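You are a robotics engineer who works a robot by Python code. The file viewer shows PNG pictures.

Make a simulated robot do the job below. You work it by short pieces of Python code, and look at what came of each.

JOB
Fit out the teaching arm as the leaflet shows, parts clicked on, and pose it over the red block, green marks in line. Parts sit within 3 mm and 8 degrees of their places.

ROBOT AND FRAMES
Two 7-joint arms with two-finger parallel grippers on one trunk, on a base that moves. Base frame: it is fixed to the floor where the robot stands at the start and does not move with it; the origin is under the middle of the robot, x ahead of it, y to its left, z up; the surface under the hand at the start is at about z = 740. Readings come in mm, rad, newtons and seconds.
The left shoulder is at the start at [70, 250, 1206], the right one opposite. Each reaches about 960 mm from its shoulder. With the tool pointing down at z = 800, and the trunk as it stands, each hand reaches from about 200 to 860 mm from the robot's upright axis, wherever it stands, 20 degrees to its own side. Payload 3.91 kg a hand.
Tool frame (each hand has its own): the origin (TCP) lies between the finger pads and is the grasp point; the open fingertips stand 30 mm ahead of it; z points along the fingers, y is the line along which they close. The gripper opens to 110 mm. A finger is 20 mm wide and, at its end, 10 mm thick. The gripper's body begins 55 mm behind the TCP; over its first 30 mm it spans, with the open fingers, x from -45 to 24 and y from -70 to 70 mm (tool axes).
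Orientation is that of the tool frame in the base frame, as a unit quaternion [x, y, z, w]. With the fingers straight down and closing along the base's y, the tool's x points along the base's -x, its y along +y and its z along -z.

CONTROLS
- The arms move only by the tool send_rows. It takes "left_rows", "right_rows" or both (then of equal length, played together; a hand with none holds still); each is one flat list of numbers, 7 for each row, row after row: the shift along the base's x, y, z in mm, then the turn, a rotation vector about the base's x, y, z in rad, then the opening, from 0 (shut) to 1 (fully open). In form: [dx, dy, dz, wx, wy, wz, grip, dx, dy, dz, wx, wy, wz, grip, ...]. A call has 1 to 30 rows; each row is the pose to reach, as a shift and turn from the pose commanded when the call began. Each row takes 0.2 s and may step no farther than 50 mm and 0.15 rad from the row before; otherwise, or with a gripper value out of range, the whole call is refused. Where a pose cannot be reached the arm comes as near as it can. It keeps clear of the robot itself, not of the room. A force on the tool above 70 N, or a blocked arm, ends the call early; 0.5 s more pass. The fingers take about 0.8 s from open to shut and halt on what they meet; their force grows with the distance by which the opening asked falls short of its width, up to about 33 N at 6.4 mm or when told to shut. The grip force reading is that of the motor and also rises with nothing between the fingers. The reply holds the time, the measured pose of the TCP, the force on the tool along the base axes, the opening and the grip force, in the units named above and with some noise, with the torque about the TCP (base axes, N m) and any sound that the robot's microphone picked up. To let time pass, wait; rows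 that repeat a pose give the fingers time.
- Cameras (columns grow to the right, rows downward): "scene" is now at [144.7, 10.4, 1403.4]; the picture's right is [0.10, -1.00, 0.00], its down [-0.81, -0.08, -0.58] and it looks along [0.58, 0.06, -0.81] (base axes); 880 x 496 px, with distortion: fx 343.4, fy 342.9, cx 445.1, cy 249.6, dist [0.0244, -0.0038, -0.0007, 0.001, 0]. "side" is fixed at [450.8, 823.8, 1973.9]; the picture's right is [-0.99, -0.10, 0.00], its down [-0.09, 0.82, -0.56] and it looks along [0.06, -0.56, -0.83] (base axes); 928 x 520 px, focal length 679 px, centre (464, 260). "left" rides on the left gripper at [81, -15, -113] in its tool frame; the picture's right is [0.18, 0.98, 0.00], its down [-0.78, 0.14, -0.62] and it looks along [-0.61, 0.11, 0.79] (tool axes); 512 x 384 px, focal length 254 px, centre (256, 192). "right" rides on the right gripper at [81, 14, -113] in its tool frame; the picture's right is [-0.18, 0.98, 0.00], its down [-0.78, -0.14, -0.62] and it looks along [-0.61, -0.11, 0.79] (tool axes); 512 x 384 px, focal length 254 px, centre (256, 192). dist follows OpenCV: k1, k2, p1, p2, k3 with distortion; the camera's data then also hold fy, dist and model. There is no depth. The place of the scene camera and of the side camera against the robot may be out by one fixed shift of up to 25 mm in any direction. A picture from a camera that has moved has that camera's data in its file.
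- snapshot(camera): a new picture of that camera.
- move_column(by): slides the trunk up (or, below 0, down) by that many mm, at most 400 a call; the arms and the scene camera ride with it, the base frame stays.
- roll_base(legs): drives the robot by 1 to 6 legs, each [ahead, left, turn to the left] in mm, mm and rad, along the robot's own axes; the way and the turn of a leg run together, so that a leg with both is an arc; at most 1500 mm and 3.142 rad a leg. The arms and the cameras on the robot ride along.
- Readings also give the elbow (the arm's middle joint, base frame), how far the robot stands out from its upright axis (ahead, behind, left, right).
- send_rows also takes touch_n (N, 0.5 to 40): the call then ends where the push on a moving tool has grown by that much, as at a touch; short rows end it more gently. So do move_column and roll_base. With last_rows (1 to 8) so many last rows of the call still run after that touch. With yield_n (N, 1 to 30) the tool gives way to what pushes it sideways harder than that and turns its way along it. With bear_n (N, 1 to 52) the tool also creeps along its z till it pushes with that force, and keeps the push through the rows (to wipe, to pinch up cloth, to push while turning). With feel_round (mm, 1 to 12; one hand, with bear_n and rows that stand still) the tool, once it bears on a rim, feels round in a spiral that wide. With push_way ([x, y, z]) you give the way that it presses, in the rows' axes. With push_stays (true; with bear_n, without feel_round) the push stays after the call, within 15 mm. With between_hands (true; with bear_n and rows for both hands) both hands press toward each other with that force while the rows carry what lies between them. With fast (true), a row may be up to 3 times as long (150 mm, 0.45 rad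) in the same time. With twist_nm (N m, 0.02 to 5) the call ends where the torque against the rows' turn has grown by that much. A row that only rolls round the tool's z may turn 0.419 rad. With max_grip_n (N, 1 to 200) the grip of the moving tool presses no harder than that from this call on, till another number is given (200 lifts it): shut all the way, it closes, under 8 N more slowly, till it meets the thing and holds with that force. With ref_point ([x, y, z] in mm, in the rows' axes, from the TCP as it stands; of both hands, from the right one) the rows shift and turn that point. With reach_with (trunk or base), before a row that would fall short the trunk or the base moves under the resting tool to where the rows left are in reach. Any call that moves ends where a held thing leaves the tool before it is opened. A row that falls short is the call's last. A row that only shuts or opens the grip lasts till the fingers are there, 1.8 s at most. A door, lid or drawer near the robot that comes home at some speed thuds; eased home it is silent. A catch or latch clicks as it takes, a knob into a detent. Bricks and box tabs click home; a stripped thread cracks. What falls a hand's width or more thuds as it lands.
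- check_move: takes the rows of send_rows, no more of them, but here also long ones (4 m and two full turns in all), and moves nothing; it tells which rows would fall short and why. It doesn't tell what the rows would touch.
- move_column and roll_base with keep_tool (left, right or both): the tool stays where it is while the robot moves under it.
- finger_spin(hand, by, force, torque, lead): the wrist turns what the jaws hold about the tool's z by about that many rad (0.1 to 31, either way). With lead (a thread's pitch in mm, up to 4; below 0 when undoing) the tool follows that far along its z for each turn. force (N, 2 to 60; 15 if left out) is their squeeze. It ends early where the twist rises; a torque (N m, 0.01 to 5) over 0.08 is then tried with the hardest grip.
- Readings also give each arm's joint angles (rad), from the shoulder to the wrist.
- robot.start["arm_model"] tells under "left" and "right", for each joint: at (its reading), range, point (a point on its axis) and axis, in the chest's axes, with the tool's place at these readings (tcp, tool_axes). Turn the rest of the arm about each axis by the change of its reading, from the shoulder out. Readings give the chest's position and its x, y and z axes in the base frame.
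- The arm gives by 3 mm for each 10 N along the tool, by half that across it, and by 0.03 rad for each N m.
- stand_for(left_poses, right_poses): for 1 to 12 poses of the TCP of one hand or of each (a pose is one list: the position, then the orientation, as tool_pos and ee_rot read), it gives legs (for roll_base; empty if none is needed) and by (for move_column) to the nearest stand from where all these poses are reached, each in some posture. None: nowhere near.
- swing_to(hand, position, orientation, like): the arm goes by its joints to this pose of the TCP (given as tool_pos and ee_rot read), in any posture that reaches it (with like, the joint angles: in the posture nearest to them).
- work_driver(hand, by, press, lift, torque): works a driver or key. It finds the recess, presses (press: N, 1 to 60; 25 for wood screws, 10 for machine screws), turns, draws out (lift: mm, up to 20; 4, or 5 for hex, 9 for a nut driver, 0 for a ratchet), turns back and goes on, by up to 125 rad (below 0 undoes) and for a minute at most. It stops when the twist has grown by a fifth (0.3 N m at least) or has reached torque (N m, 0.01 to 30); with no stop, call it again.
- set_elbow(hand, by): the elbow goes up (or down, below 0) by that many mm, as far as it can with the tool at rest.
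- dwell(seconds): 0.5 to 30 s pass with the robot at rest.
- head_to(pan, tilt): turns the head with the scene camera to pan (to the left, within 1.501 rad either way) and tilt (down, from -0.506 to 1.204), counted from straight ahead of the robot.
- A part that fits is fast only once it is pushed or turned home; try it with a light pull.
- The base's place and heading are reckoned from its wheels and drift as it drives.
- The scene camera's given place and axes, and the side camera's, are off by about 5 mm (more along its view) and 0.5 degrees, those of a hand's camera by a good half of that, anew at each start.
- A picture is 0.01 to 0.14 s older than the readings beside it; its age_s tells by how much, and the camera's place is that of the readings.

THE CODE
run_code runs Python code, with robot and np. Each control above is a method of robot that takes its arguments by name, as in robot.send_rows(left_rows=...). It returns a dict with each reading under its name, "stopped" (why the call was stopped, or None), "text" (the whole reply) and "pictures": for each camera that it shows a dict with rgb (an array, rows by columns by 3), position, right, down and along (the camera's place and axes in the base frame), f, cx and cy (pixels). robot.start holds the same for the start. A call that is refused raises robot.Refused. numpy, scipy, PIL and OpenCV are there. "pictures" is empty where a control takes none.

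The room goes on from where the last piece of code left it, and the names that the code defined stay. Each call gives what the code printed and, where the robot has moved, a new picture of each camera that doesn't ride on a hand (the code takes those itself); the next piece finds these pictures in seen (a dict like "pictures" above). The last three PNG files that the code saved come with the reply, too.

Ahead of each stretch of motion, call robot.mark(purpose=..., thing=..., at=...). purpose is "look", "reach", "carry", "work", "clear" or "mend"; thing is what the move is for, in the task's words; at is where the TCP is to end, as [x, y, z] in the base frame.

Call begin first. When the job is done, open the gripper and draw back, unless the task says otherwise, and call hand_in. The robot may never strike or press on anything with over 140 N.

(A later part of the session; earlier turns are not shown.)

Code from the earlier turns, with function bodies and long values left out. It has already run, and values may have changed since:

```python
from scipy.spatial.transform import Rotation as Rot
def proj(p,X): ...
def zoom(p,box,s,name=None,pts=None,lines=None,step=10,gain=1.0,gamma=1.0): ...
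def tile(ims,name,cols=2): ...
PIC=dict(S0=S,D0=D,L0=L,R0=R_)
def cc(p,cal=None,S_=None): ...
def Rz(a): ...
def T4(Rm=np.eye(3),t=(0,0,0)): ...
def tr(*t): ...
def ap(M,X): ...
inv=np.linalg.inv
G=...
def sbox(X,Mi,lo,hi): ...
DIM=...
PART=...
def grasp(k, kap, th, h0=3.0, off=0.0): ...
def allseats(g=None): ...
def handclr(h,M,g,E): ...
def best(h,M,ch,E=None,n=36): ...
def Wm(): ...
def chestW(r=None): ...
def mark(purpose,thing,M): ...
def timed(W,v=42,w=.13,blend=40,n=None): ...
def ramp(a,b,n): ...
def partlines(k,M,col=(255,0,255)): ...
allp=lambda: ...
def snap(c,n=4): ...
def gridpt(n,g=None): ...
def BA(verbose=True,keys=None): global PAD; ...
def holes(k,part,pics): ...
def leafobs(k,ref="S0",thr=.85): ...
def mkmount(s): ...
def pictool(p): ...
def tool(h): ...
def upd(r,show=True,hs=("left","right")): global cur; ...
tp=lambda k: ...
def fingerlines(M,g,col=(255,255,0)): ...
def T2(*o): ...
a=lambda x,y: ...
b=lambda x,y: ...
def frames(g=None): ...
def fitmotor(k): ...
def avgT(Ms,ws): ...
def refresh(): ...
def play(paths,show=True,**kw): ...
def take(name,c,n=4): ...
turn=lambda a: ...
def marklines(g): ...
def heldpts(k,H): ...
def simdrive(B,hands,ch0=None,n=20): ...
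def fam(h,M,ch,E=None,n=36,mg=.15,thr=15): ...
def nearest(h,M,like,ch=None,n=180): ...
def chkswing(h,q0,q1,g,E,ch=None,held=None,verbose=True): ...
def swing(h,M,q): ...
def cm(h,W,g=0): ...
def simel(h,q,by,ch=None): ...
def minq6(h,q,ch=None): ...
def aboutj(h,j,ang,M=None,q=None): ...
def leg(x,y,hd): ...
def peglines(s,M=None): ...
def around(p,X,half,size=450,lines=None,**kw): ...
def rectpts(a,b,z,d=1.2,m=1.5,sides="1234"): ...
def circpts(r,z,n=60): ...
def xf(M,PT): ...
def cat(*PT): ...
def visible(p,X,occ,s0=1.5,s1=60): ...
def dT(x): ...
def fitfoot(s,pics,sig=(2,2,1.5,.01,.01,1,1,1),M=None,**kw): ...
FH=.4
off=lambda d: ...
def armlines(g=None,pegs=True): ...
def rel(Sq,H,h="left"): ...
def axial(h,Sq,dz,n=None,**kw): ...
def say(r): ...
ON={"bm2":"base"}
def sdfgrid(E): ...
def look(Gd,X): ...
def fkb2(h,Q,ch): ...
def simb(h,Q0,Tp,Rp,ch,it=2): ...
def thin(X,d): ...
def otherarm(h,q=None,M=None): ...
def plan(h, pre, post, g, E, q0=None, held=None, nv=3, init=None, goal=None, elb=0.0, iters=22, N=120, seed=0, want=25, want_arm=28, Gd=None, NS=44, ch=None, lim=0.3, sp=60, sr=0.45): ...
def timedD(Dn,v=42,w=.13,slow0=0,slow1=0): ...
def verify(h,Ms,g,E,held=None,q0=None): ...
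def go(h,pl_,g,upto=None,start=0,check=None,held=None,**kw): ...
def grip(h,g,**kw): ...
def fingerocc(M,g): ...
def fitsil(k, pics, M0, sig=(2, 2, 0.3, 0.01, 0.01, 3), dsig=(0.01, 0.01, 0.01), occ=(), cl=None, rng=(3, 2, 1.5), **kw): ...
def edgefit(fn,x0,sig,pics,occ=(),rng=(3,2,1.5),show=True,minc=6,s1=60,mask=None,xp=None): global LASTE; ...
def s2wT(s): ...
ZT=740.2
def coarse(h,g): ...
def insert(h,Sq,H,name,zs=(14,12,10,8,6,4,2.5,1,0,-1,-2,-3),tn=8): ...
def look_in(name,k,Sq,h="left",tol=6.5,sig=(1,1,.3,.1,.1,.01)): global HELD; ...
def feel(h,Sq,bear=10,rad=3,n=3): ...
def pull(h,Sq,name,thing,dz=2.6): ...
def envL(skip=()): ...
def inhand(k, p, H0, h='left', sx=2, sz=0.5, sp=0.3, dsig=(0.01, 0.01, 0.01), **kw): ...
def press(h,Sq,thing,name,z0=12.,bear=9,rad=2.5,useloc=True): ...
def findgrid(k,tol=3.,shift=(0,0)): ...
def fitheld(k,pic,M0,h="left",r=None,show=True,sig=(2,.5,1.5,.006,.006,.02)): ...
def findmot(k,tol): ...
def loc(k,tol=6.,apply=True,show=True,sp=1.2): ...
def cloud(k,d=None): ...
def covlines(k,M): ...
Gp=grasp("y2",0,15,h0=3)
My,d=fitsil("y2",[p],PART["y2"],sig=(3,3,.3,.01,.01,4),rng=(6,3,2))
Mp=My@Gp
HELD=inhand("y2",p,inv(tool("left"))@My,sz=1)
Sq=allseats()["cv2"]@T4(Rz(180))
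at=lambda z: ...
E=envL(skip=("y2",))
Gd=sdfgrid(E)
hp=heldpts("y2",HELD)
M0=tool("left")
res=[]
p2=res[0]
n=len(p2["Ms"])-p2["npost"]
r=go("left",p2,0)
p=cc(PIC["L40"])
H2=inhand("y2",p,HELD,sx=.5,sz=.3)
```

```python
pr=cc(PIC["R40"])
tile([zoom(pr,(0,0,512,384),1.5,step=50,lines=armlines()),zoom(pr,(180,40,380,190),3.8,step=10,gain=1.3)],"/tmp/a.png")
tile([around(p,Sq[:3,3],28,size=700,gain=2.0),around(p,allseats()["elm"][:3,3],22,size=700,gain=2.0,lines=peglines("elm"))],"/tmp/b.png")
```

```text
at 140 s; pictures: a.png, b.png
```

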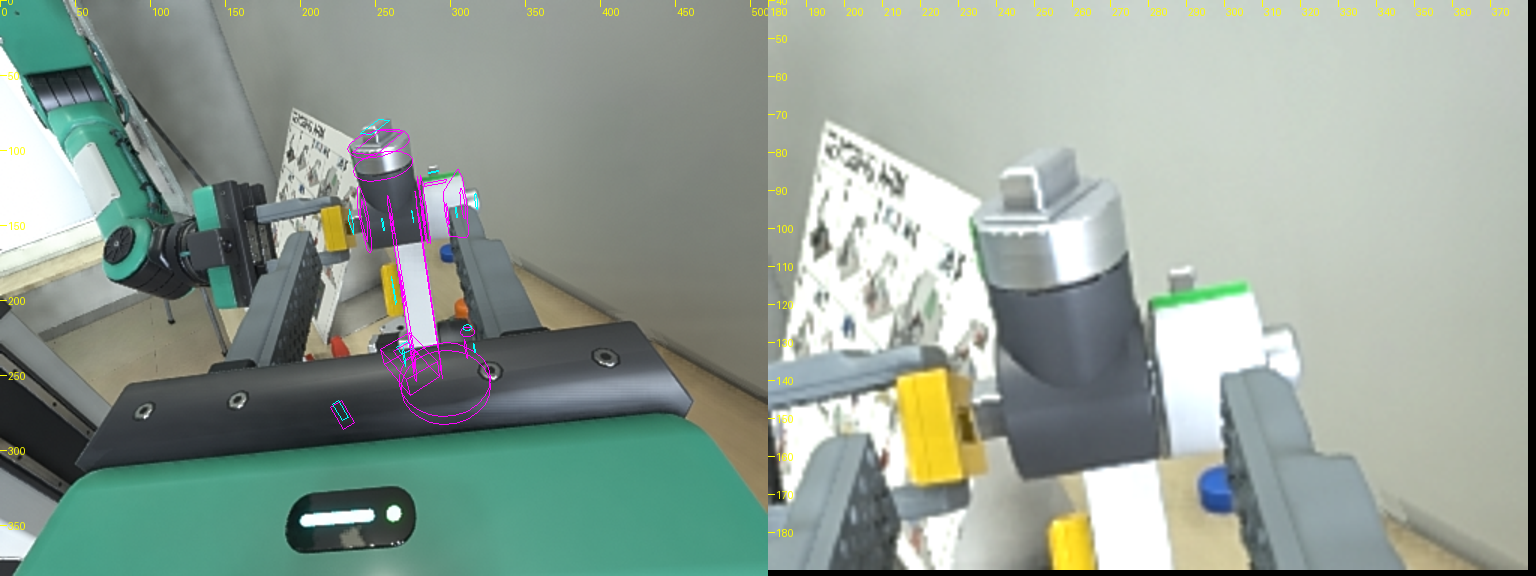

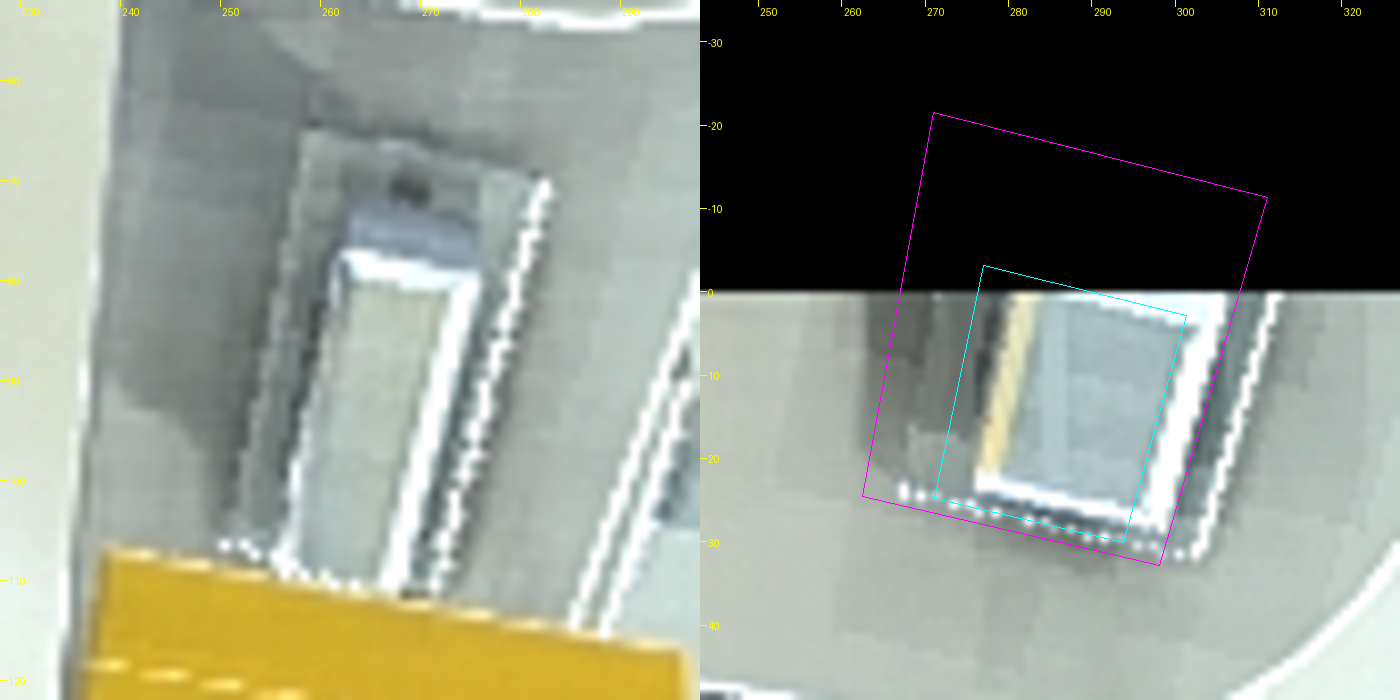

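```python
print(FH)
S0=allseats()["cv2"]; Mh=tool("left")@HELD; Mhi=inv(Mh)
occ=[lambda Y:sbox(Y,Mhi,(-27,-18,-1),(27,18,18))]
Ma,x=fitfoot("cv2",[p],M=S0@tr(-1.0,2.2,0),sig=(2,2,1.0,.01,.01,1,.2,.2),rng=(2,1.5,1.2),minc=3,occ=occ)
print((inv(S0)@Ma)[:3,3])
# manual corners
def corner(S,uv,z):
    o=p["position"]; dd=p["along"]+(uv[0]-p["cx"])/p["f"]*p["right"]+(uv[1]-p["cy"])/p["f"]*p["down"]; oi=ap(inv(S),o); di=S[:3,:3].T@dd
    return oi+di*(z-oi[2])/di[2]
for nm,uv,z in [("foot near-left",(258.3,64.7),FH),("foot near-right",(282.9,69.4),FH),("foot far-left",(250.0,106.6),FH),("peg near-left",(262.0,77.0),8.2),("peg near-right",(276.0,79.8),8.2),("peg far-left",(255.7,109.3),8.2)]: print(nm,corner(S0,uv,z))
Se=allseats()["elm"]
for nm,uv,z in [("elm peg far-left",(275.7,23.6),8.2),("elm peg far-right",(298.6,28.9),8.2),("foot far-left",(266.8,24.0),FH),("foot far-right",(303.0,31.9),FH)]: print(nm,corner(Se,uv,z))
print("cam in seat",ap(inv(S0),p["position"]))
around(p,Sq[:3,3],28,size=700,gain=2.0,lines=peglines("cv2",Ma),name="/tmp/a.png")
```

```text
0.4
edge [-0.58, -0.68, 0.36, 0.0, -0.0, -0.31, 0.01, 0.17] +- [0.53, 0.14, 0.91, 0.01, 0.01, 0.57, 0.2, 0.16] n [74] med 0.19
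[-1.6  1.5  0.4]
foot near-left [-17.5  -7.3   0.4]
foot near-right [-17.6  11.2   0.4]
foot far-left [18.9 -7.9  0.4]
peg near-left [-13.1  -3.4   8.2]
peg near-right [-13.    7.1   8.2]
peg far-left [15.  -3.3  8.2]
elm peg far-left [-3.8 -5.3  8.2]
elm peg far-right [ 8.4 -5.3  8.2]
foot far-left [-7.8 -9.3  0.4]
foot far-right [12.5 -9.   0.4]
cam in seat [-112.   -15.   185.7]
at 140 s; pictures: a.png
```

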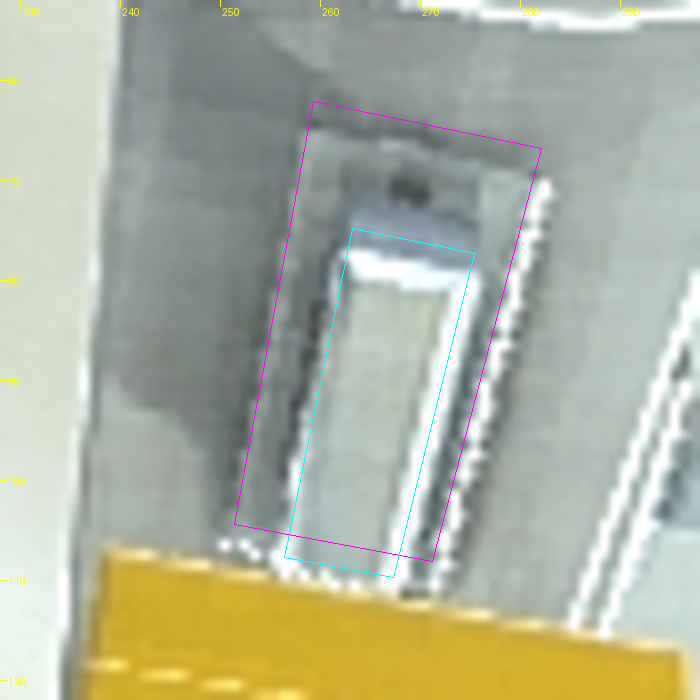

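```python
ims=[];nm=[]
for k,q in PIC.items():
    if k[0] not in "LR" or q.get("stand",0)!=1: continue
    q=cc(q); X=S0[:3,3]; z=(X-q["position"])@q["along"]
    if z<30: continue
    u,v=proj(q,X)[0]; c=ap(inv(S0),q["position"])
    if 5<u<507 and 5<v<330 and c[2]>-5: print(k,round(u),round(v),round(z),c); nm.append(k)
print(nm)
```

```text
R9 283 143 317 [324.1 -15.3   8. ]
R28 282 143 316 [323.4 -14.6   6.8]
L34 315 151 283 [-172.7  -87.2  221.1]
R34 282 143 316 [322.9 -14.9   6.8]
L35 316 178 252 [-171.1  -82.8  176.1]
L36 319 190 242 [-172.4  -82.8  160.4]
L37 318 190 243 [-172.5  -82.4  161.1]
L40 263 88 201 [-112.   -15.   185.7]
R40 283 143 316 [322.7 -14.9   7.1]
['R9', 'R28', 'L34', 'R34', 'L35', 'L36', 'L37', 'L40', 'R40']
at 140 s; pictures: none, as the robot has not moved
```

```python
S1=S0@tr(1.65,0,0)
tile([around(cc(PIC[k]),S0[:3,3],35,size=500,gain=1.8,lines=peglines("cv2",S1)) for k in("L34","L35","L37")]+[around(cc(PIC[k]),S0[:3,3],35,size=500,gain=1.8) for k in("L34","L35","L37")],"/tmp/a.png",cols=3)
tile([zoom(pr,(250,100,330,200),7,lines=armlines()),zoom(pr,(250,100,330,200),7)],"/tmp/b.png")
```

```text
at 140 s; pictures: a.png, b.png
```

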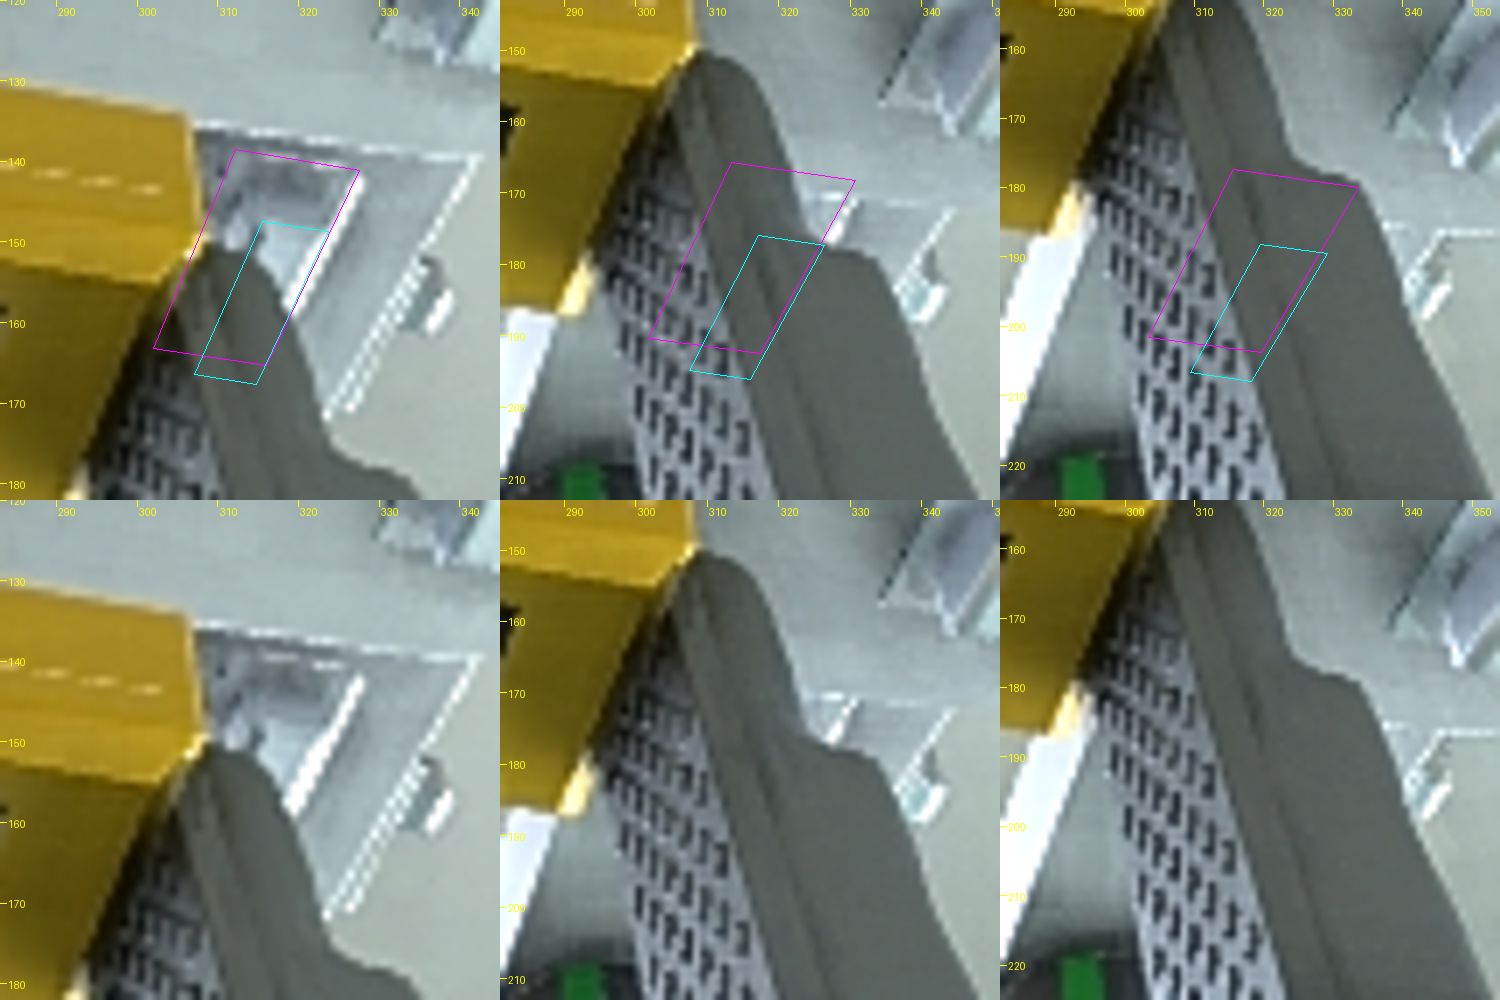

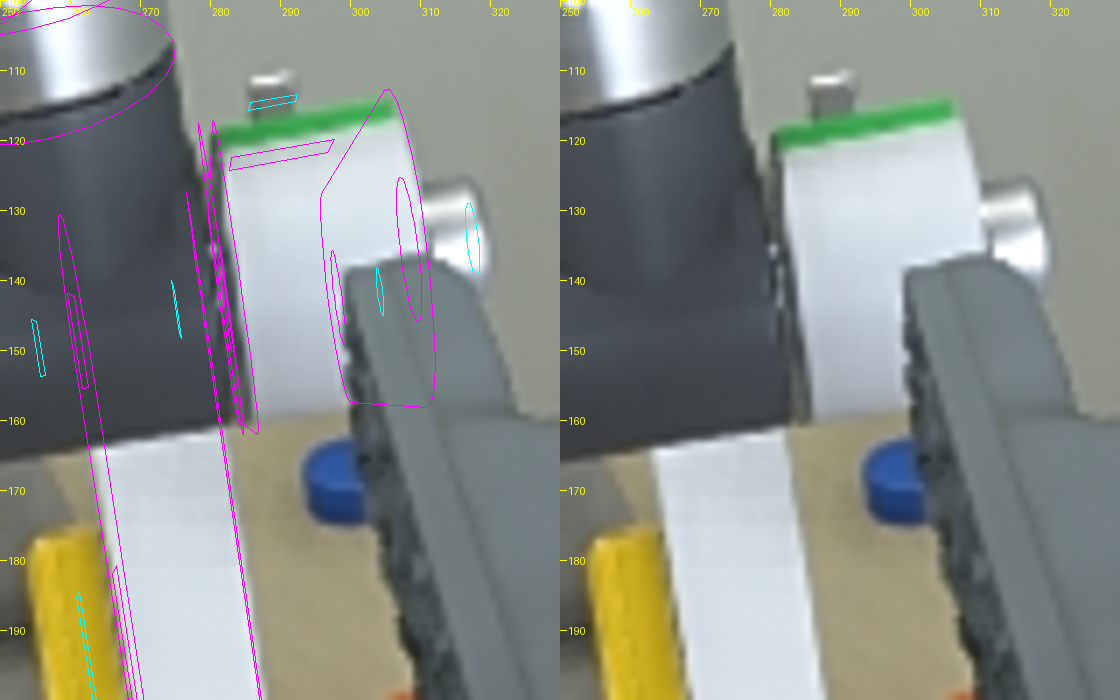

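```python
HELD[:3,3]=(HELD[:3,3]+H2[:3,3])/2
G["c2"]=66.8; G["L1"]=140.3
Scv2=S0@tr(.85,1.85,0); Sq=Scv2@T4(Rz(180))
mark("carry","second yellow cover",at(1))
r=play({"left":(timed([tool("left"),at(16)],v=16,n=5),None)},show=False); say(r)
take("L41","left"); p=cc(PIC["L41"]); rel(Sq,HELD); take("R41","right")
tile([zoom(p,(0,0,512,384),1.3,step=50),around(p,ap(Scv2,[-14,0,0]),25,size=500,gain=2,lines=peglines("cv2",Scv2))],"/tmp/a.png")
```

```text
t 141.5 heard None stop 
  in seat [-0.4 -0.1 16.5] [-0.1 -0.2  0.1] F [0.3 0.1 0. ] T [-0.04, -0.01, -0.03]
at 142 s; pictures: scene, side, a.png
```

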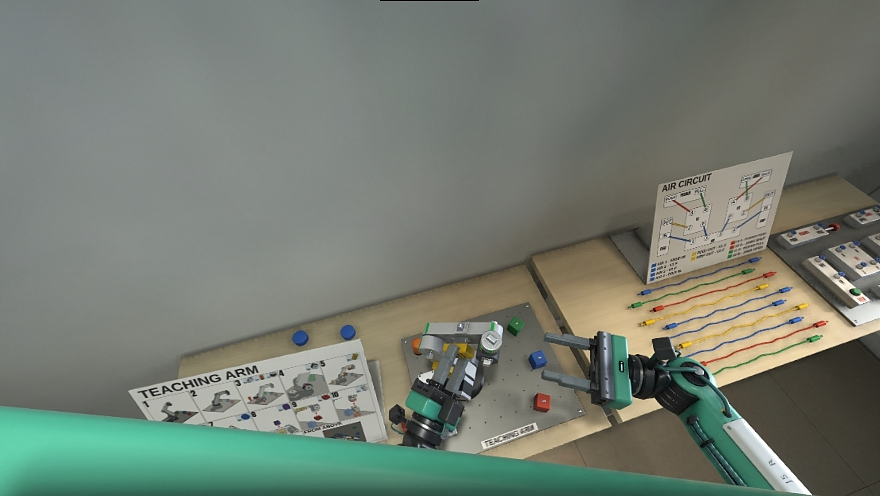

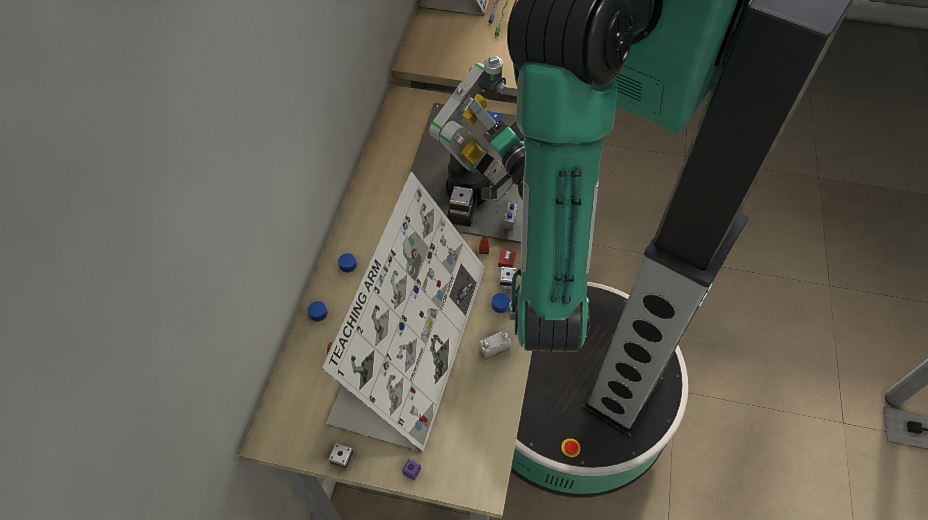

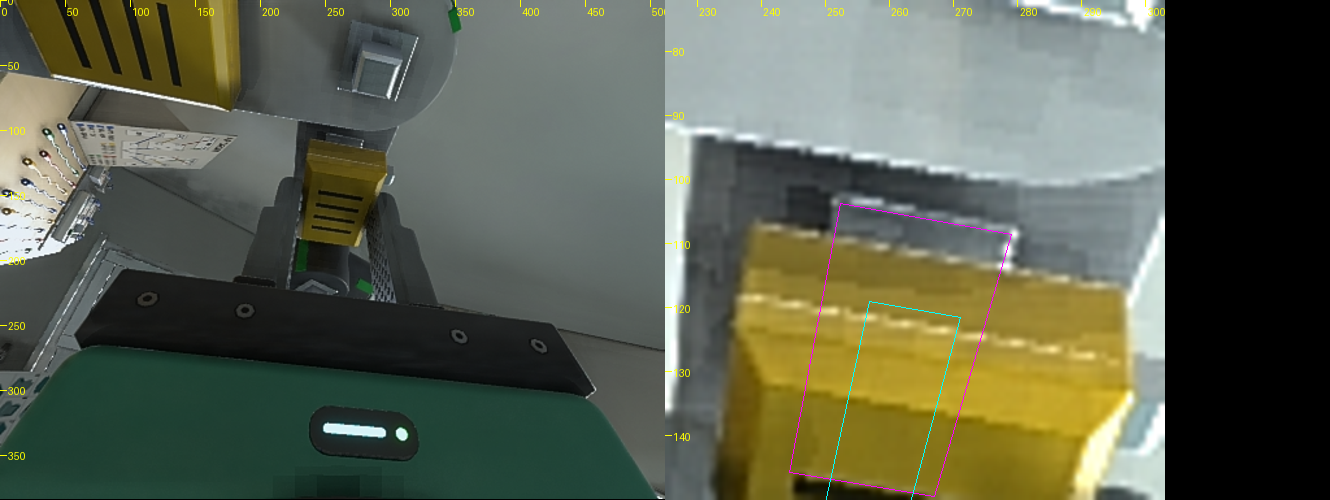

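```python
r=press("left",Sq,"second yellow cover","L42",useloc=False); say(r); p=cc(PIC["L42"])
zoom(p,(0,0,512,384),1.5,step=50,name="/tmp/a.png")
```

```text
{'left_mean force': [-3.35, 1.65, -0.99], 'right_mean force': [0.04, 0.06, 0.11], 'the left tool went since the first touch': [0.3, -0.8, 0.0], 'heard': 'snap', 'stopped in row 2 (left hand)': 'it sank and bears again, or is held from two sides; the commanded pose is now the measured one'} 144.7 stopped in row 2 (left hand): it sank and bears again, or is held from two sides; the commanded pose is now the measured one
  in seat [0.  0.9 2.1] [-0.2  0.1 -0.1] F [-1.  -0.2  2.5] T [-0.01, -0.04, -0.03]
t 144.7 heard snap stop stopped in row 2 (left hand): it sank and bears again, or is
at 145 s; pictures: scene, side, a.png
```

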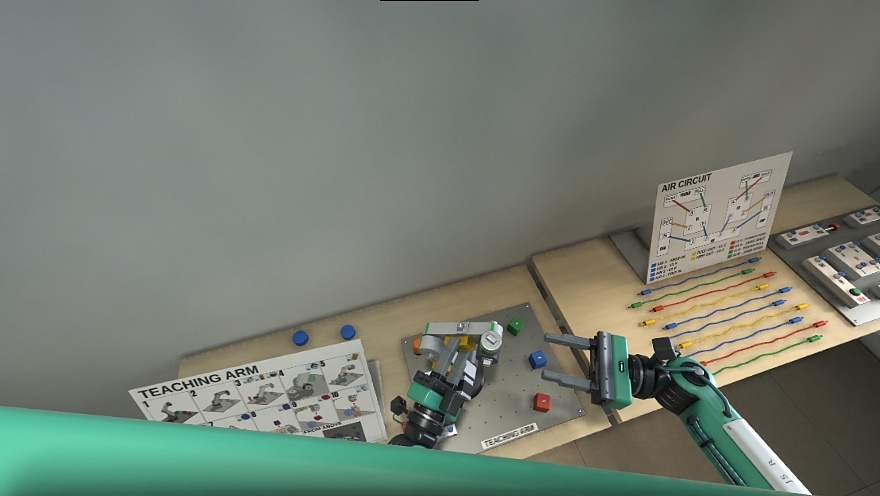

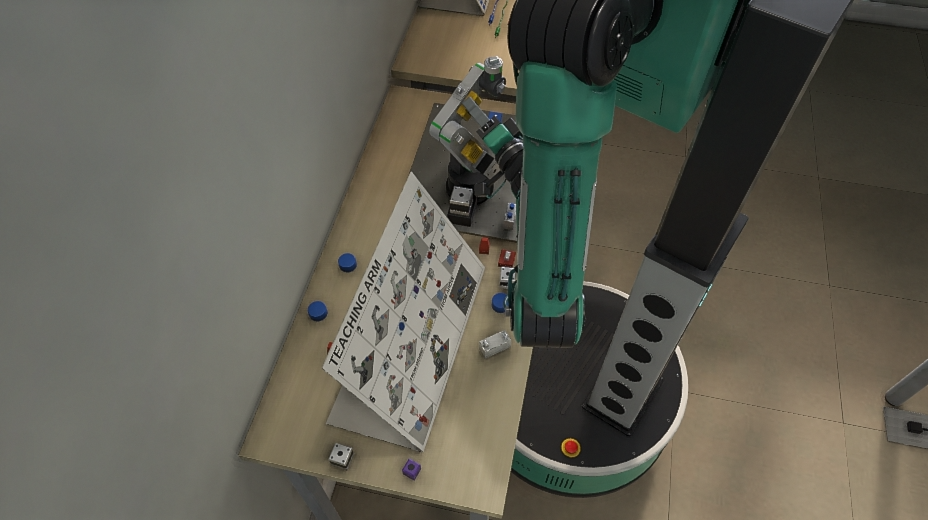

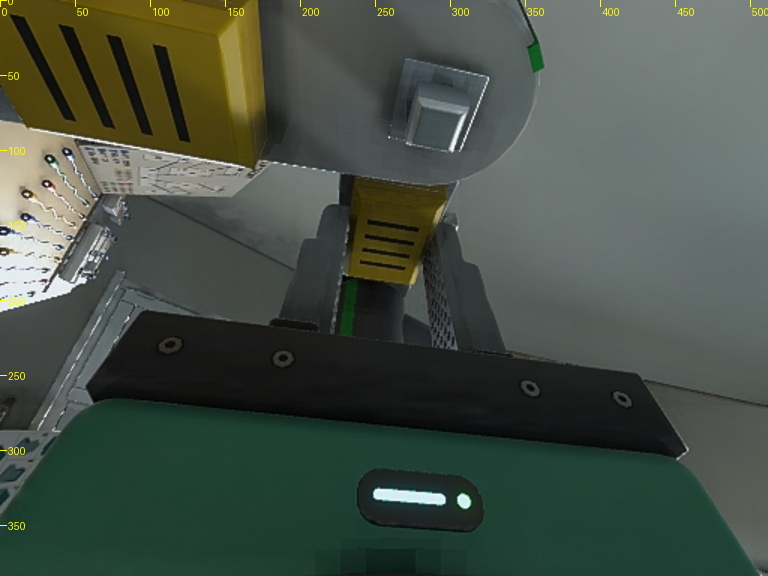

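```python
Pseat=tool("left")@HELD
mark("work","second yellow cover",tool("left")); r=axial("left",Sq,4.2,n=2); say(r); take("L43","left"); rel(Sq,HELD)
take("R43","right")
tile([zoom(cc(PIC[k]),(200,20,360,200),4) for k in("L42","L43")],"/tmp/a.png")
```

```text
t 145.4 heard None stop 
  in seat [0.  0.9 2.1] [-0.2 -0.  -0.1] F [-1.1 -1.4 -2.5] T [-0.06, 0.0, 0.04]
at 145 s; pictures: scene, side, a.png
```

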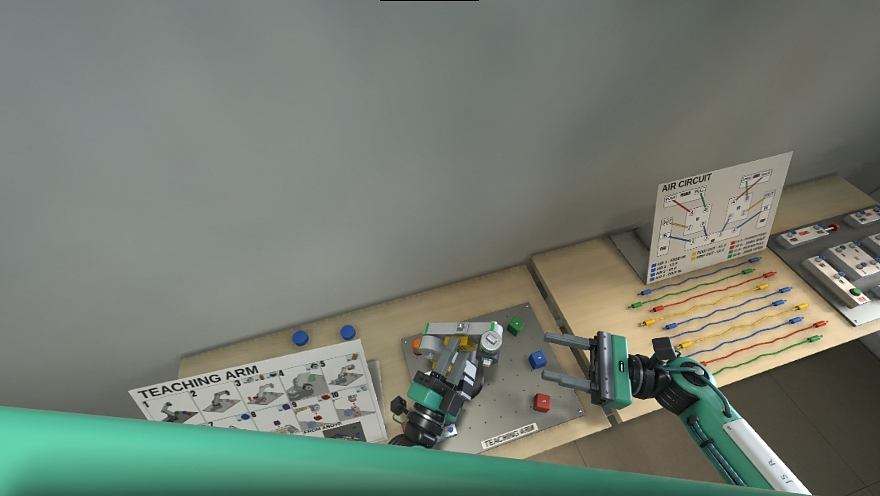

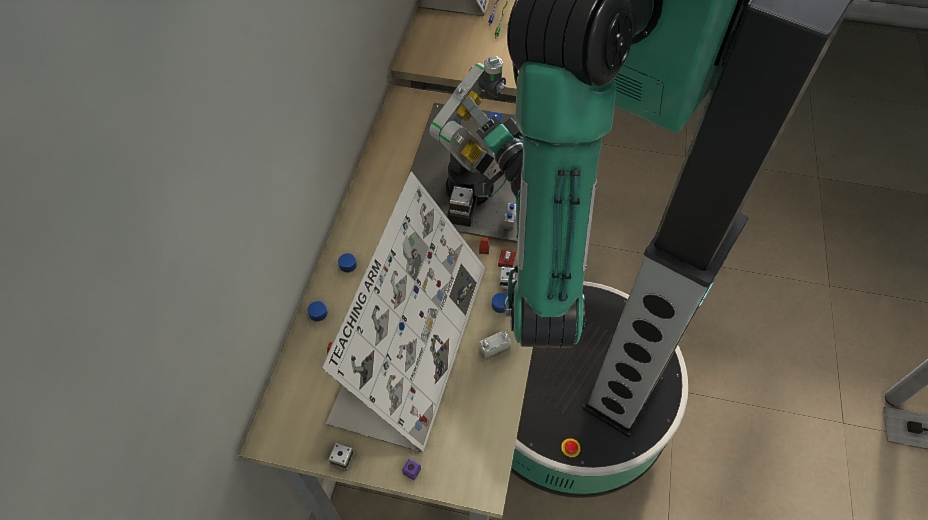

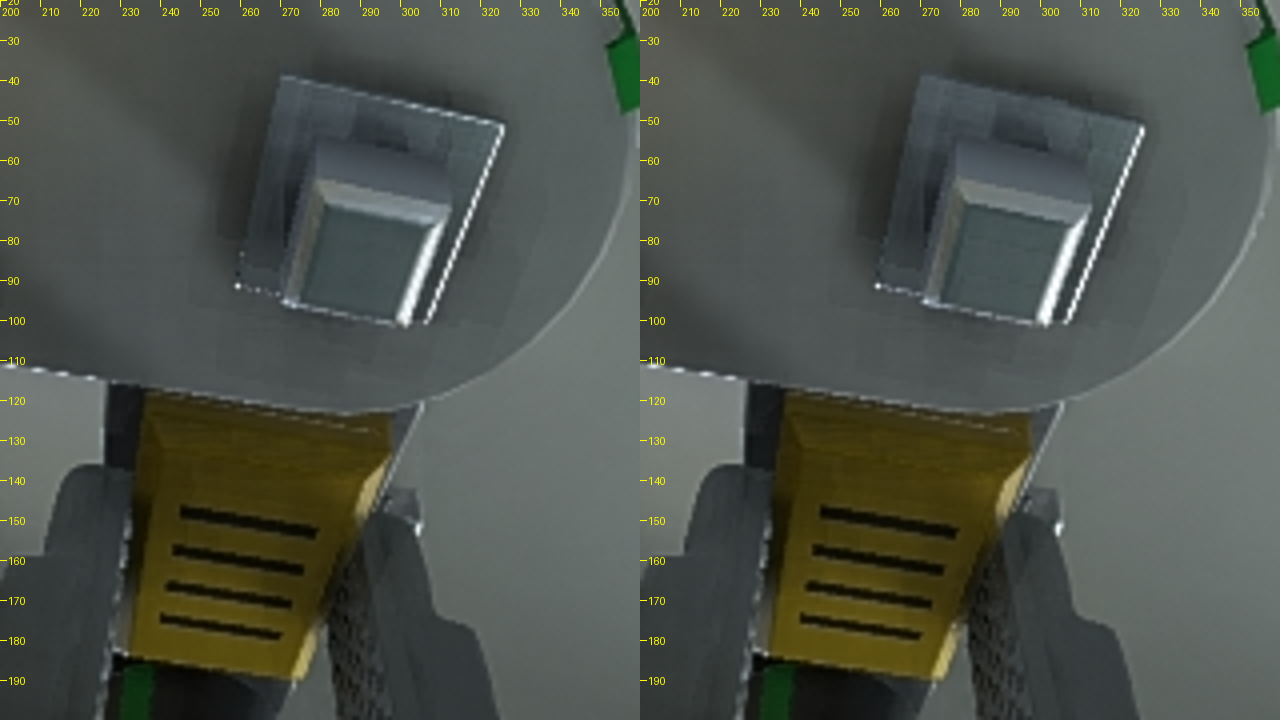

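```python
pL=[cc(PIC[k]) for k in("L41","L42","L43")]
for q in pL:
    Me,x=fitfoot("elm",[q],M=allseats()["elm"]@tr(2,.8,0),sig=(2,2,2,.01,.01,1,.1,.1),rng=(3,2,1.2),minc=3); print("  ",(inv(allseats()["elm"])@Me)[:3,3])
PART["y2"]=allseats()["cv2"]@tr(0,0,.5)@T4(Rz(180)); ON["y2"]="cv2"
def combos(k,seat,kaps,ths,rots,h0=3,g=None,E=None,gopen=None):
    E=envL(skip=(k,)) if E is None else E; ch=chestW(); out=[]
    for kap in kaps:
        for th in ths:
            Gp=grasp(k,kap,th,h0=h0); Mp=PART[k]@Gp; wd=DIM[k][0] if abs(np.sin(np.radians(kap)))>.7 else DIM[k][1]; go_=gopen or wd+14
            hc=handclr("left",Mp,go_,E); b=best("left",Mp,ch,E)[0]
            print("pick",kap,th,hc,round(b))
    for th in ths:
        for ro in rots:
            Mq=allseats()[seat]@T4(Rz(ro))@tr(0,0,1)@grasp(k,kaps[0],th,h0=h0); hc=handclr("left",Mq,wd+8,E); b,q=best("left",Mq,ch,E)
            print("place th",th,"rot",ro,"camdir",np.round(Mq[:3,0],2).tolist(),hc,round(b),None if q is None else q.round(1).tolist())
combos("sm1","elm",(90,270),(0,12),(0,90,180,270),h0=8)
```

```text
edge [-0.01, -0.15, -0.56, 0.0, -0.0, -0.19, 0.0, -0.01] +- [0.16, 0.36, 1.03, 0.01, 0.01, 0.6, 0.1, 0.1] n [39] med 0.16
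   [ 2.   0.7 -0.6]
edge [-0.6, -0.93, -0.03, 0.0, -0.0, 0.01, 0.01, -0.02] +- [0.15, 0.39, 0.9, 0.01, 0.01, 0.56, 0.1, 0.1] n [38] med 0.15
   [ 1.4 -0.1 -0. ]
edge [-0.63, -0.92, 0.32, 0.0, -0.0, 0.04, 0.01, -0.01] +- [0.15, 0.39, 0.91, 0.01, 0.01, 0.57, 0.1, 0.1] n [38] med 0.2
   [ 1.4 -0.1  0.3]
pick 90 0 ((21.3, 'leaf'), (35.4, 'leaf')) 109
pick 90 12 ((22.4, 'leaf'), (40.5, 'leaf')) 114
pick 270 0 ((21.3, 'leaf'), (35.4, 'leaf')) 109
pick 270 12 ((21.9, 'leaf'), (31.2, 'leaf')) 101
place th 0 rot 0 camdir [0.52, 0.7, -0.49] ((9.0, 'up'), (63.3, 'y1')) 158 [0.0, 0.5, -1.4, 1.7, -1.6, -1.3, 0.9]
place th 0 rot 90 camdir [-0.29, -0.4, -0.87] ((9.0, 'up'), (69.5, 'y1')) 158 [0.0, 0.5, -1.4, 1.7, -1.6, -1.3, 2.4]
place th 0 rot 180 camdir [-0.52, -0.7, 0.49] ((9.0, 'up'), (63.3, 'y1')) 158 [0.0, 0.5, -1.4, 1.7, -1.6, -1.3, -2.3]
place th 0 rot 270 camdir [0.29, 0.4, 0.87] ((9.0, 'up'), (69.5, 'y1')) 158 [0.0, 0.5, -1.4, 1.7, -1.6, -1.3, -0.7]
place th 12 rot 0 camdir [0.67, 0.56, -0.48] ((9.0, 'up'), (54.1, 'leaf')) 129 [-0.6, 0.0, -0.4, 1.7, -0.0, 0.6, -1.2]
place th 12 rot 90 camdir [-0.12, -0.51, -0.85] ((9.0, 'up'), (63.2, 'y1')) 145 [-0.5, 0.1, -0.6, 1.6, 0.6, 0.9, -0.2]
place th 12 rot 180 camdir [-0.34, -0.81, 0.48] ((9.0, 'up'), (61.7, 'y1')) 175 [-0.2, 0.4, -1.2, 1.8, -1.6, -1.2, -2.4]
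place th 12 rot 270 camdir [0.45, 0.27, 0.85] ((9.0, 'up'), (73.6, 'peg_elm')) 167 [-0.4, 0.4, -0.9, 1.9, -1.6, -0.7, -0.9]
at 145 s; pictures: none, as the robot has not moved
```

```python
import time
def pnp(k,seat,opts,pre,g0,h0=8,up=30,stop=60,gw=None,via1=None,via2=None,iters=14,skip0=()):
    E=envL(skip=(k,)); Gd=sdfgrid(E); Ea=envL(); Ga=sdfgrid(Ea); out=[]
    for kap,th,ros in opts:
        Gp=grasp(k,kap,th,h0=h0); Mp=PART[k]@Gp; wd=gw or (DIM[k][0] if abs(np.sin(np.radians(kap)))>.7 else DIM[k][1]); print("pick",kap,th,end=" ")
        a=plan("left",pre,[tr(0,0,up+DIM[k][2]-h0)@Mp,Mp],wd+14,E,Gd=Gd,iters=iters,nv=3 if via1 is None else len(via1),init=None if via1 is None else dict(via=via1))
        for ro in ros:
            Sq=allseats()[seat]@T4(Rz(ro)); print("   place",ro,end=" ")
            b=plan("left",[Mp,tr(0,0,25)@Mp],[Sq@tr(0,0,stop)@Gp,Sq@tr(0,0,1)@Gp],wd,E,Gd=Gd,q0=a["Q"][-1],held=heldpts(k,inv(Gp)),iters=iters,nv=3 if via2 is None else len(via2),init=None if via2 is None else dict(via=via2))
            out.append((round(a["c"]+b["c"],1),kap,th,ro,a,b))
    out.sort(key=lambda o:o[0]); print([o[:4] for o in out]); return out
M0=tool("left"); pre=[M0,tr(*(Sq[:3,2]*45))@M0]
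t0=time.time()
o=pnp("sm1","elm",[(90,0,(0,90,270)),(270,0,(0,90,180,270)),(90,10,(0,90,270))],pre,42,h0=8,up=15); print(time.time()-t0)
```

```text
pick 90 0 {'c': 6.0, 'hand': 33, 'short': 0, 'arm': 100, 'armend': 102, 'self': 96, 'lim': 0.52, 'j': 4, 'err': 1.5, 'Lq': 4.2, 'Lt': 362, 'La': 2.6, 'minq6': 0.01} elbow by 0 q [-0.32, 0.46, -0.84, 1.73, 0.05, -1.18, -0.16]
   place 0 {'c': 4.1, 'hand': 24, 'short': 0, 'arm': 108, 'armend': 158, 'self': 62, 'lim': 0.58, 'j': 4, 'err': 0.5, 'Lq': 2.6, 'Lt': 297, 'La': 1.6, 'minq6': 1.05} elbow by 0 q [-0.21, 0.43, -1.11, 1.73, -1.76, -1.05, 0.88]
   place 90 {'c': 4.8, 'hand': 24, 'short': 0, 'arm': 105, 'armend': 157, 'self': 55, 'lim': 0.47, 'j': 2, 'err': 1.0, 'Lq': 3.0, 'Lt': 303, 'La': 2.3, 'minq6': 0.02} elbow by 0 q [-0.5, 0.21, -0.69, 1.73, 0.96, 0.71, -0.5]
   place 270 {'c': 4.4, 'hand': 24, 'short': 0, 'arm': 108, 'armend': 158, 'self': 66, 'lim': 0.56, 'j': 6, 'err': 0.4, 'Lq': 2.3, 'Lt': 297, 'La': 2.2, 'minq6': 1.21} elbow by 0 q [0.06, 0.5, -1.47, 1.73, -1.54, -1.33, -0.71]
pick 270 0 {'c': 5.5, 'hand': 33, 'short': 0, 'arm': 82, 'armend': 102, 'self': 108, 'lim': 0.33, 'j': 7, 'err': 0.8, 'Lq': 2.9, 'Lt': 347, 'La': 2.9, 'minq6': 0.02} elbow by 0 q [0.26, 0.63, -1.66, 1.73, 0.24, -1.09, -2.68]
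   place 0 {'c': 3.8, 'hand': 24, 'short': 0, 'arm': 108, 'armend': 108, 'self': 68, 'lim': 0.33, 'j': 7, 'err': 0.4, 'Lq': 2.2, 'Lt': 297, 'La': 1.6, 'minq6': 1.12} elbow by 0 q [0.32, 0.48, -1.81, 1.73, -1.35, -1.57, -2.25]
   place 90 {'c': 4.7, 'hand': 24, 'short': 0, 'arm': 108, 'armend': 158, 'self': 71, 'lim': 0.33, 'j': 7, 'err': 0.4, 'Lq': 3.2, 'Lt': 297, 'La': 2.1, 'minq6': 1.1} elbow by 0 q [-0.01, 0.49, -1.37, 1.73, -1.59, -1.25, -0.71]
   place 180 {'c': 5.5, 'hand': 24, 'short': 0, 'arm': 89, 'armend': 158, 'self': 64, 'lim': 0.33, 'j': 7, 'err': 0.8, 'Lq': 3.1, 'Lt': 298, 'La': 3.1, 'minq6': 0.01} elbow by 0 q [-0.42, 0.29, -0.81, 1.73, 1.11, 0.81, -2.15]
   place 270 {'c': 23.2, 'hand': 24, 'short': 0, 'arm': 108, 'armend': 157, 'self': 32, 'lim': -0.38, 'j': 7, 'err': 3.7, 'Lq': 5.5, 'Lt': 386, 'La': 3.5, 'minq6': 0.02} elbow by 0 q [-0.61, 0.05, -0.49, 1.73, -2.56, -0.56, -3.38]
pick 90 10 {'c': 5.4, 'hand': 33, 'short': 0, 'arm': 111, 'armend': 111, 'self': 97, 'lim': 0.32, 'j': 2, 'err': 1.9, 'Lq': 3.8, 'Lt': 353, 'La': 2.2, 'minq6': 0.01} elbow by 0 q [-0.64, 0.07, -0.24, 1.76, 0.05, -1.0, -0.86]
   place 0 {'c': 4.0, 'hand': 24, 'short': 0, 'arm': 117, 'armend': 134, 'self': 51, 'lim': 0.32, 'j': 2, 'err': 0.4, 'Lq': 2.4, 'Lt': 297, 'La': 1.7, 'minq6': 0.0} elbow by 0 q [-0.6, 0.07, -0.42, 1.7, 0.17, 0.56, -1.39]
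   place 90 {'c': 4.7, 'hand': 24, 'short': 0, 'arm': 117, 'armend': 149, 'self': 50, 'lim': 0.32, 'j': 2, 'err': 0.9, 'Lq': 3.2, 'Lt': 297, 'La': 2.1, 'minq6': 0.02} elbow by 0 q [-0.41, 0.21, -0.79, 1.6, 0.9, 0.97, -0.42]
   place 270 {'c': 4.5, 'hand': 24, 'short': 0, 'arm': 117, 'armend': 166, 'self': 55, 'lim': 0.32, 'j': 2, 'err': 0.5, 'Lq': 2.5, 'Lt': 302, 'La': 2.2, 'minq6': 0.72} elbow by 0 q [-0.39, 0.39, -0.87, 1.85, -1.71, -0.72, -0.82]
[(9.3, 270, 0, 0), (9.4, 90, 10, 0), (9.9, 90, 10, 270), (10.1, 90, 0, 0), (10.1, 90, 10, 90), (10.2, 270, 0, 90), (10.4, 90, 0, 270), (10.8, 90, 0, 90), (11.0, 270, 0, 180), (28.7, 270, 0, 270)]
67.50064277648926
at 145 s; pictures: none, as the robot has not moved
```

```python
_,kap,th,ro,pa,pb=o[1]; k="sm1"; Gp=grasp(k,kap,th,h0=8); Mp=PART[k]@Gp; E=envL(skip=(k,))
verify("left",pa["Ms"],46,envL(skip=(k,"y2")))
mark("clear","second yellow cover",pre[1]); grip("left",42)
mark("reach","small motor",Mp)
r=go("left",pa,(42,46))
take("L44","left"); loc("L44"); p=cc(PIC["L44"])
Ma=fitheld(k,"L44",PART[k],sig=(3,3,.3,.002,.002,.08)); print(Ma[:3,3],PART[k][:3,3])
tile([zoom(p,(0,0,512,384),1.3,step=50,lines=allp()),around(p,ap(Ma,[0,0,20]),40,size=500,lines=partlines(k,Ma))],"/tmp/a.png")
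```

```text
verify n 49 fing (5.0, 'fo', 0) body (32.7, 'y1', 0) held None arm 111 48 miss 0.2 q [-0.65, 0.07, -0.24, 1.76, 0.05, -1.0, -0.86]
grip left 42.3 0.0 F [0.3, -0.3, 0.6] T [-0.01, 0.02, -0.02] None None
t 150.5 stop None {} pos [440.4  30.1 819.4] err [1.228, 0.003] F [0.1, 0.4, -0.6] w 45.9 
  q [-0.7, 0.06, -0.23, 1.89, 0.04, -1.08, -0.87] pred [-0.69, 0.07, -0.24, 1.89, 0.04, -1.09, -0.85]
loc L44 n 0 dx [0. 0. 0.] dr [0. 0. 0.] rms 0.0
fit sm1 [ 0.8 -0.9 -0.1] [0.  0.  0.3] ok [1 1 1 1 1] res 0.04
[441.9  25.5 740.1] [441.1  26.4 740.2]
at 151 s; pictures: scene, side, a.png
```

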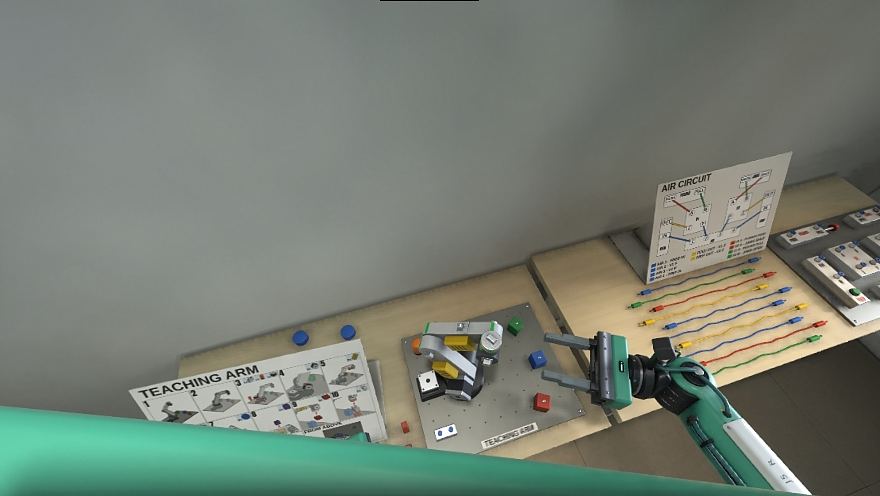

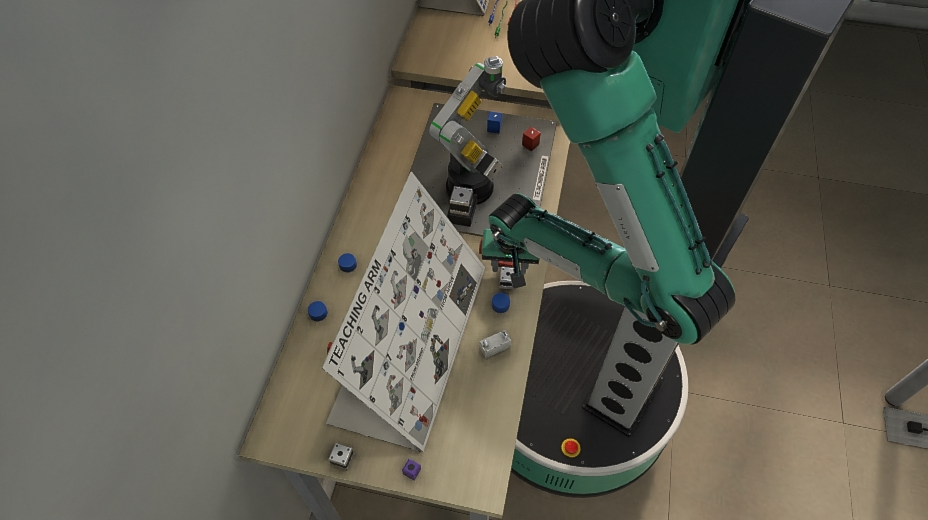

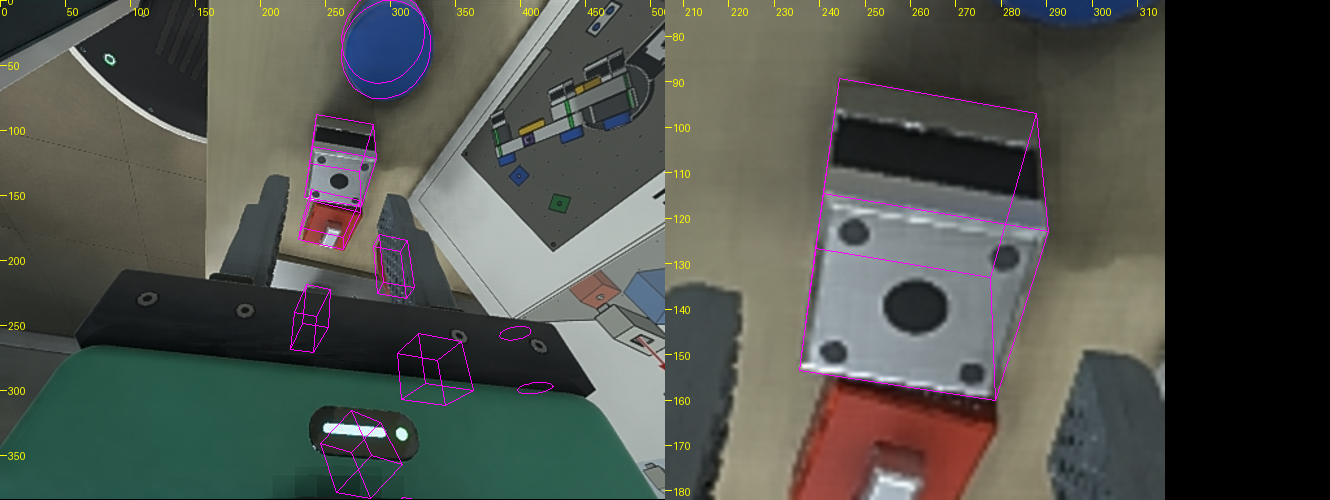

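```python
PART[k]=Ma; Mp=Ma@Gp
mark("reach","small motor",Mp)
r=play({"left":(timed([tool("left"),Mp],v=18,n=4),46)},show=False); say(r); print(tool("left")[:3,3]-Mp[:3,3],r["left_wrist_force"])
r=grip("left",0)
take("L45","left"); p=cc(PIC["L45"]); Mt=tool("left")
Mb=fitheld(k,"L45",Ma,sig=(1,1,.7,.004,.004,.02)); HELD=inv(Mt)@Mb; print(HELD[:3,3],inv(Gp)[:3,3],np.degrees(Rot.from_matrix((Gp@HELD)[:3,:3]).as_rotvec()))
H2=inhand(k,p,inv(Gp)@tr(0,0,0),sx=2,sz=1)
around(p,ap(Mb,[0,0,20]),40,size=500,lines=partlines(k,Mb),name="/tmp/a.png")
Sq=allseats()["elm"]@T4(Rz(0)); at=lambda z:Sq@tr(0,0,z)@inv(HELD); E=envL(skip=(k,)); Gd=sdfgrid(E); hp=heldpts(k,HELD)
p2=plan("left",[Mt,tr(0,0,25)@Mt],[at(60),at(1)],32,E,Gd=Gd,held=hp,iters=20); n=len(p2["Ms"])-p2["npost"]; verify("left",p2["Ms"][3:n],32,E,hp,q0=p2["Q"][2])
```

```text
t 151.8 heard None stop 
[-0.1  0.1  0.5] [0.6, 0.3, 0.2]
grip left 31.7 33.3 F [-0.8, -0.1, 0.5] T [-0.01, 0.0, -0.03] None None
fit sm1 [-0.1  0.   0.2] [-0.  -0.1  0.1] ok [1 1 1 1 1] res 1.97
[ 4.   0.2 39.4] [ 3.9  0.  39.2] [-0.1 -0.2  0.1]
edge [0.17, -0.98, -1.45, -0.01, -0.0, -0.0, -0.0, -0.0, -0.0] +- [0.16, 0.31, 0.36, 0.3, 0.1, 0.14, 0.01, 0.01, 0.01] n [117] med 0.21
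held [ 3.2  0.2 40.8] was [ 3.9  0.  39.2] dim [32.  32.  33.5]
{'c': 3.9, 'hand': 23, 'short': 0, 'arm': 117, 'armend': 134, 'self': 50, 'lim': 0.31, 'j': 2, 'err': 0.4, 'Lq': 2.3, 'Lt': 294, 'La': 1.7, 'minq6': 0.01} elbow by 0 q [-0.61, 0.05, -0.41, 1.7, 0.13, 0.55, -1.37]
verify n 44 fing (33.3, 'table', 0) body (51.6, 'leaf', 0) held (23.0, 'fl', 0) arm 123 0 miss 0.2 q [-0.72, 0.09, -0.42, 1.73, 0.12, 0.64, -1.38]
at 152 s; pictures: scene, side, a.png
```

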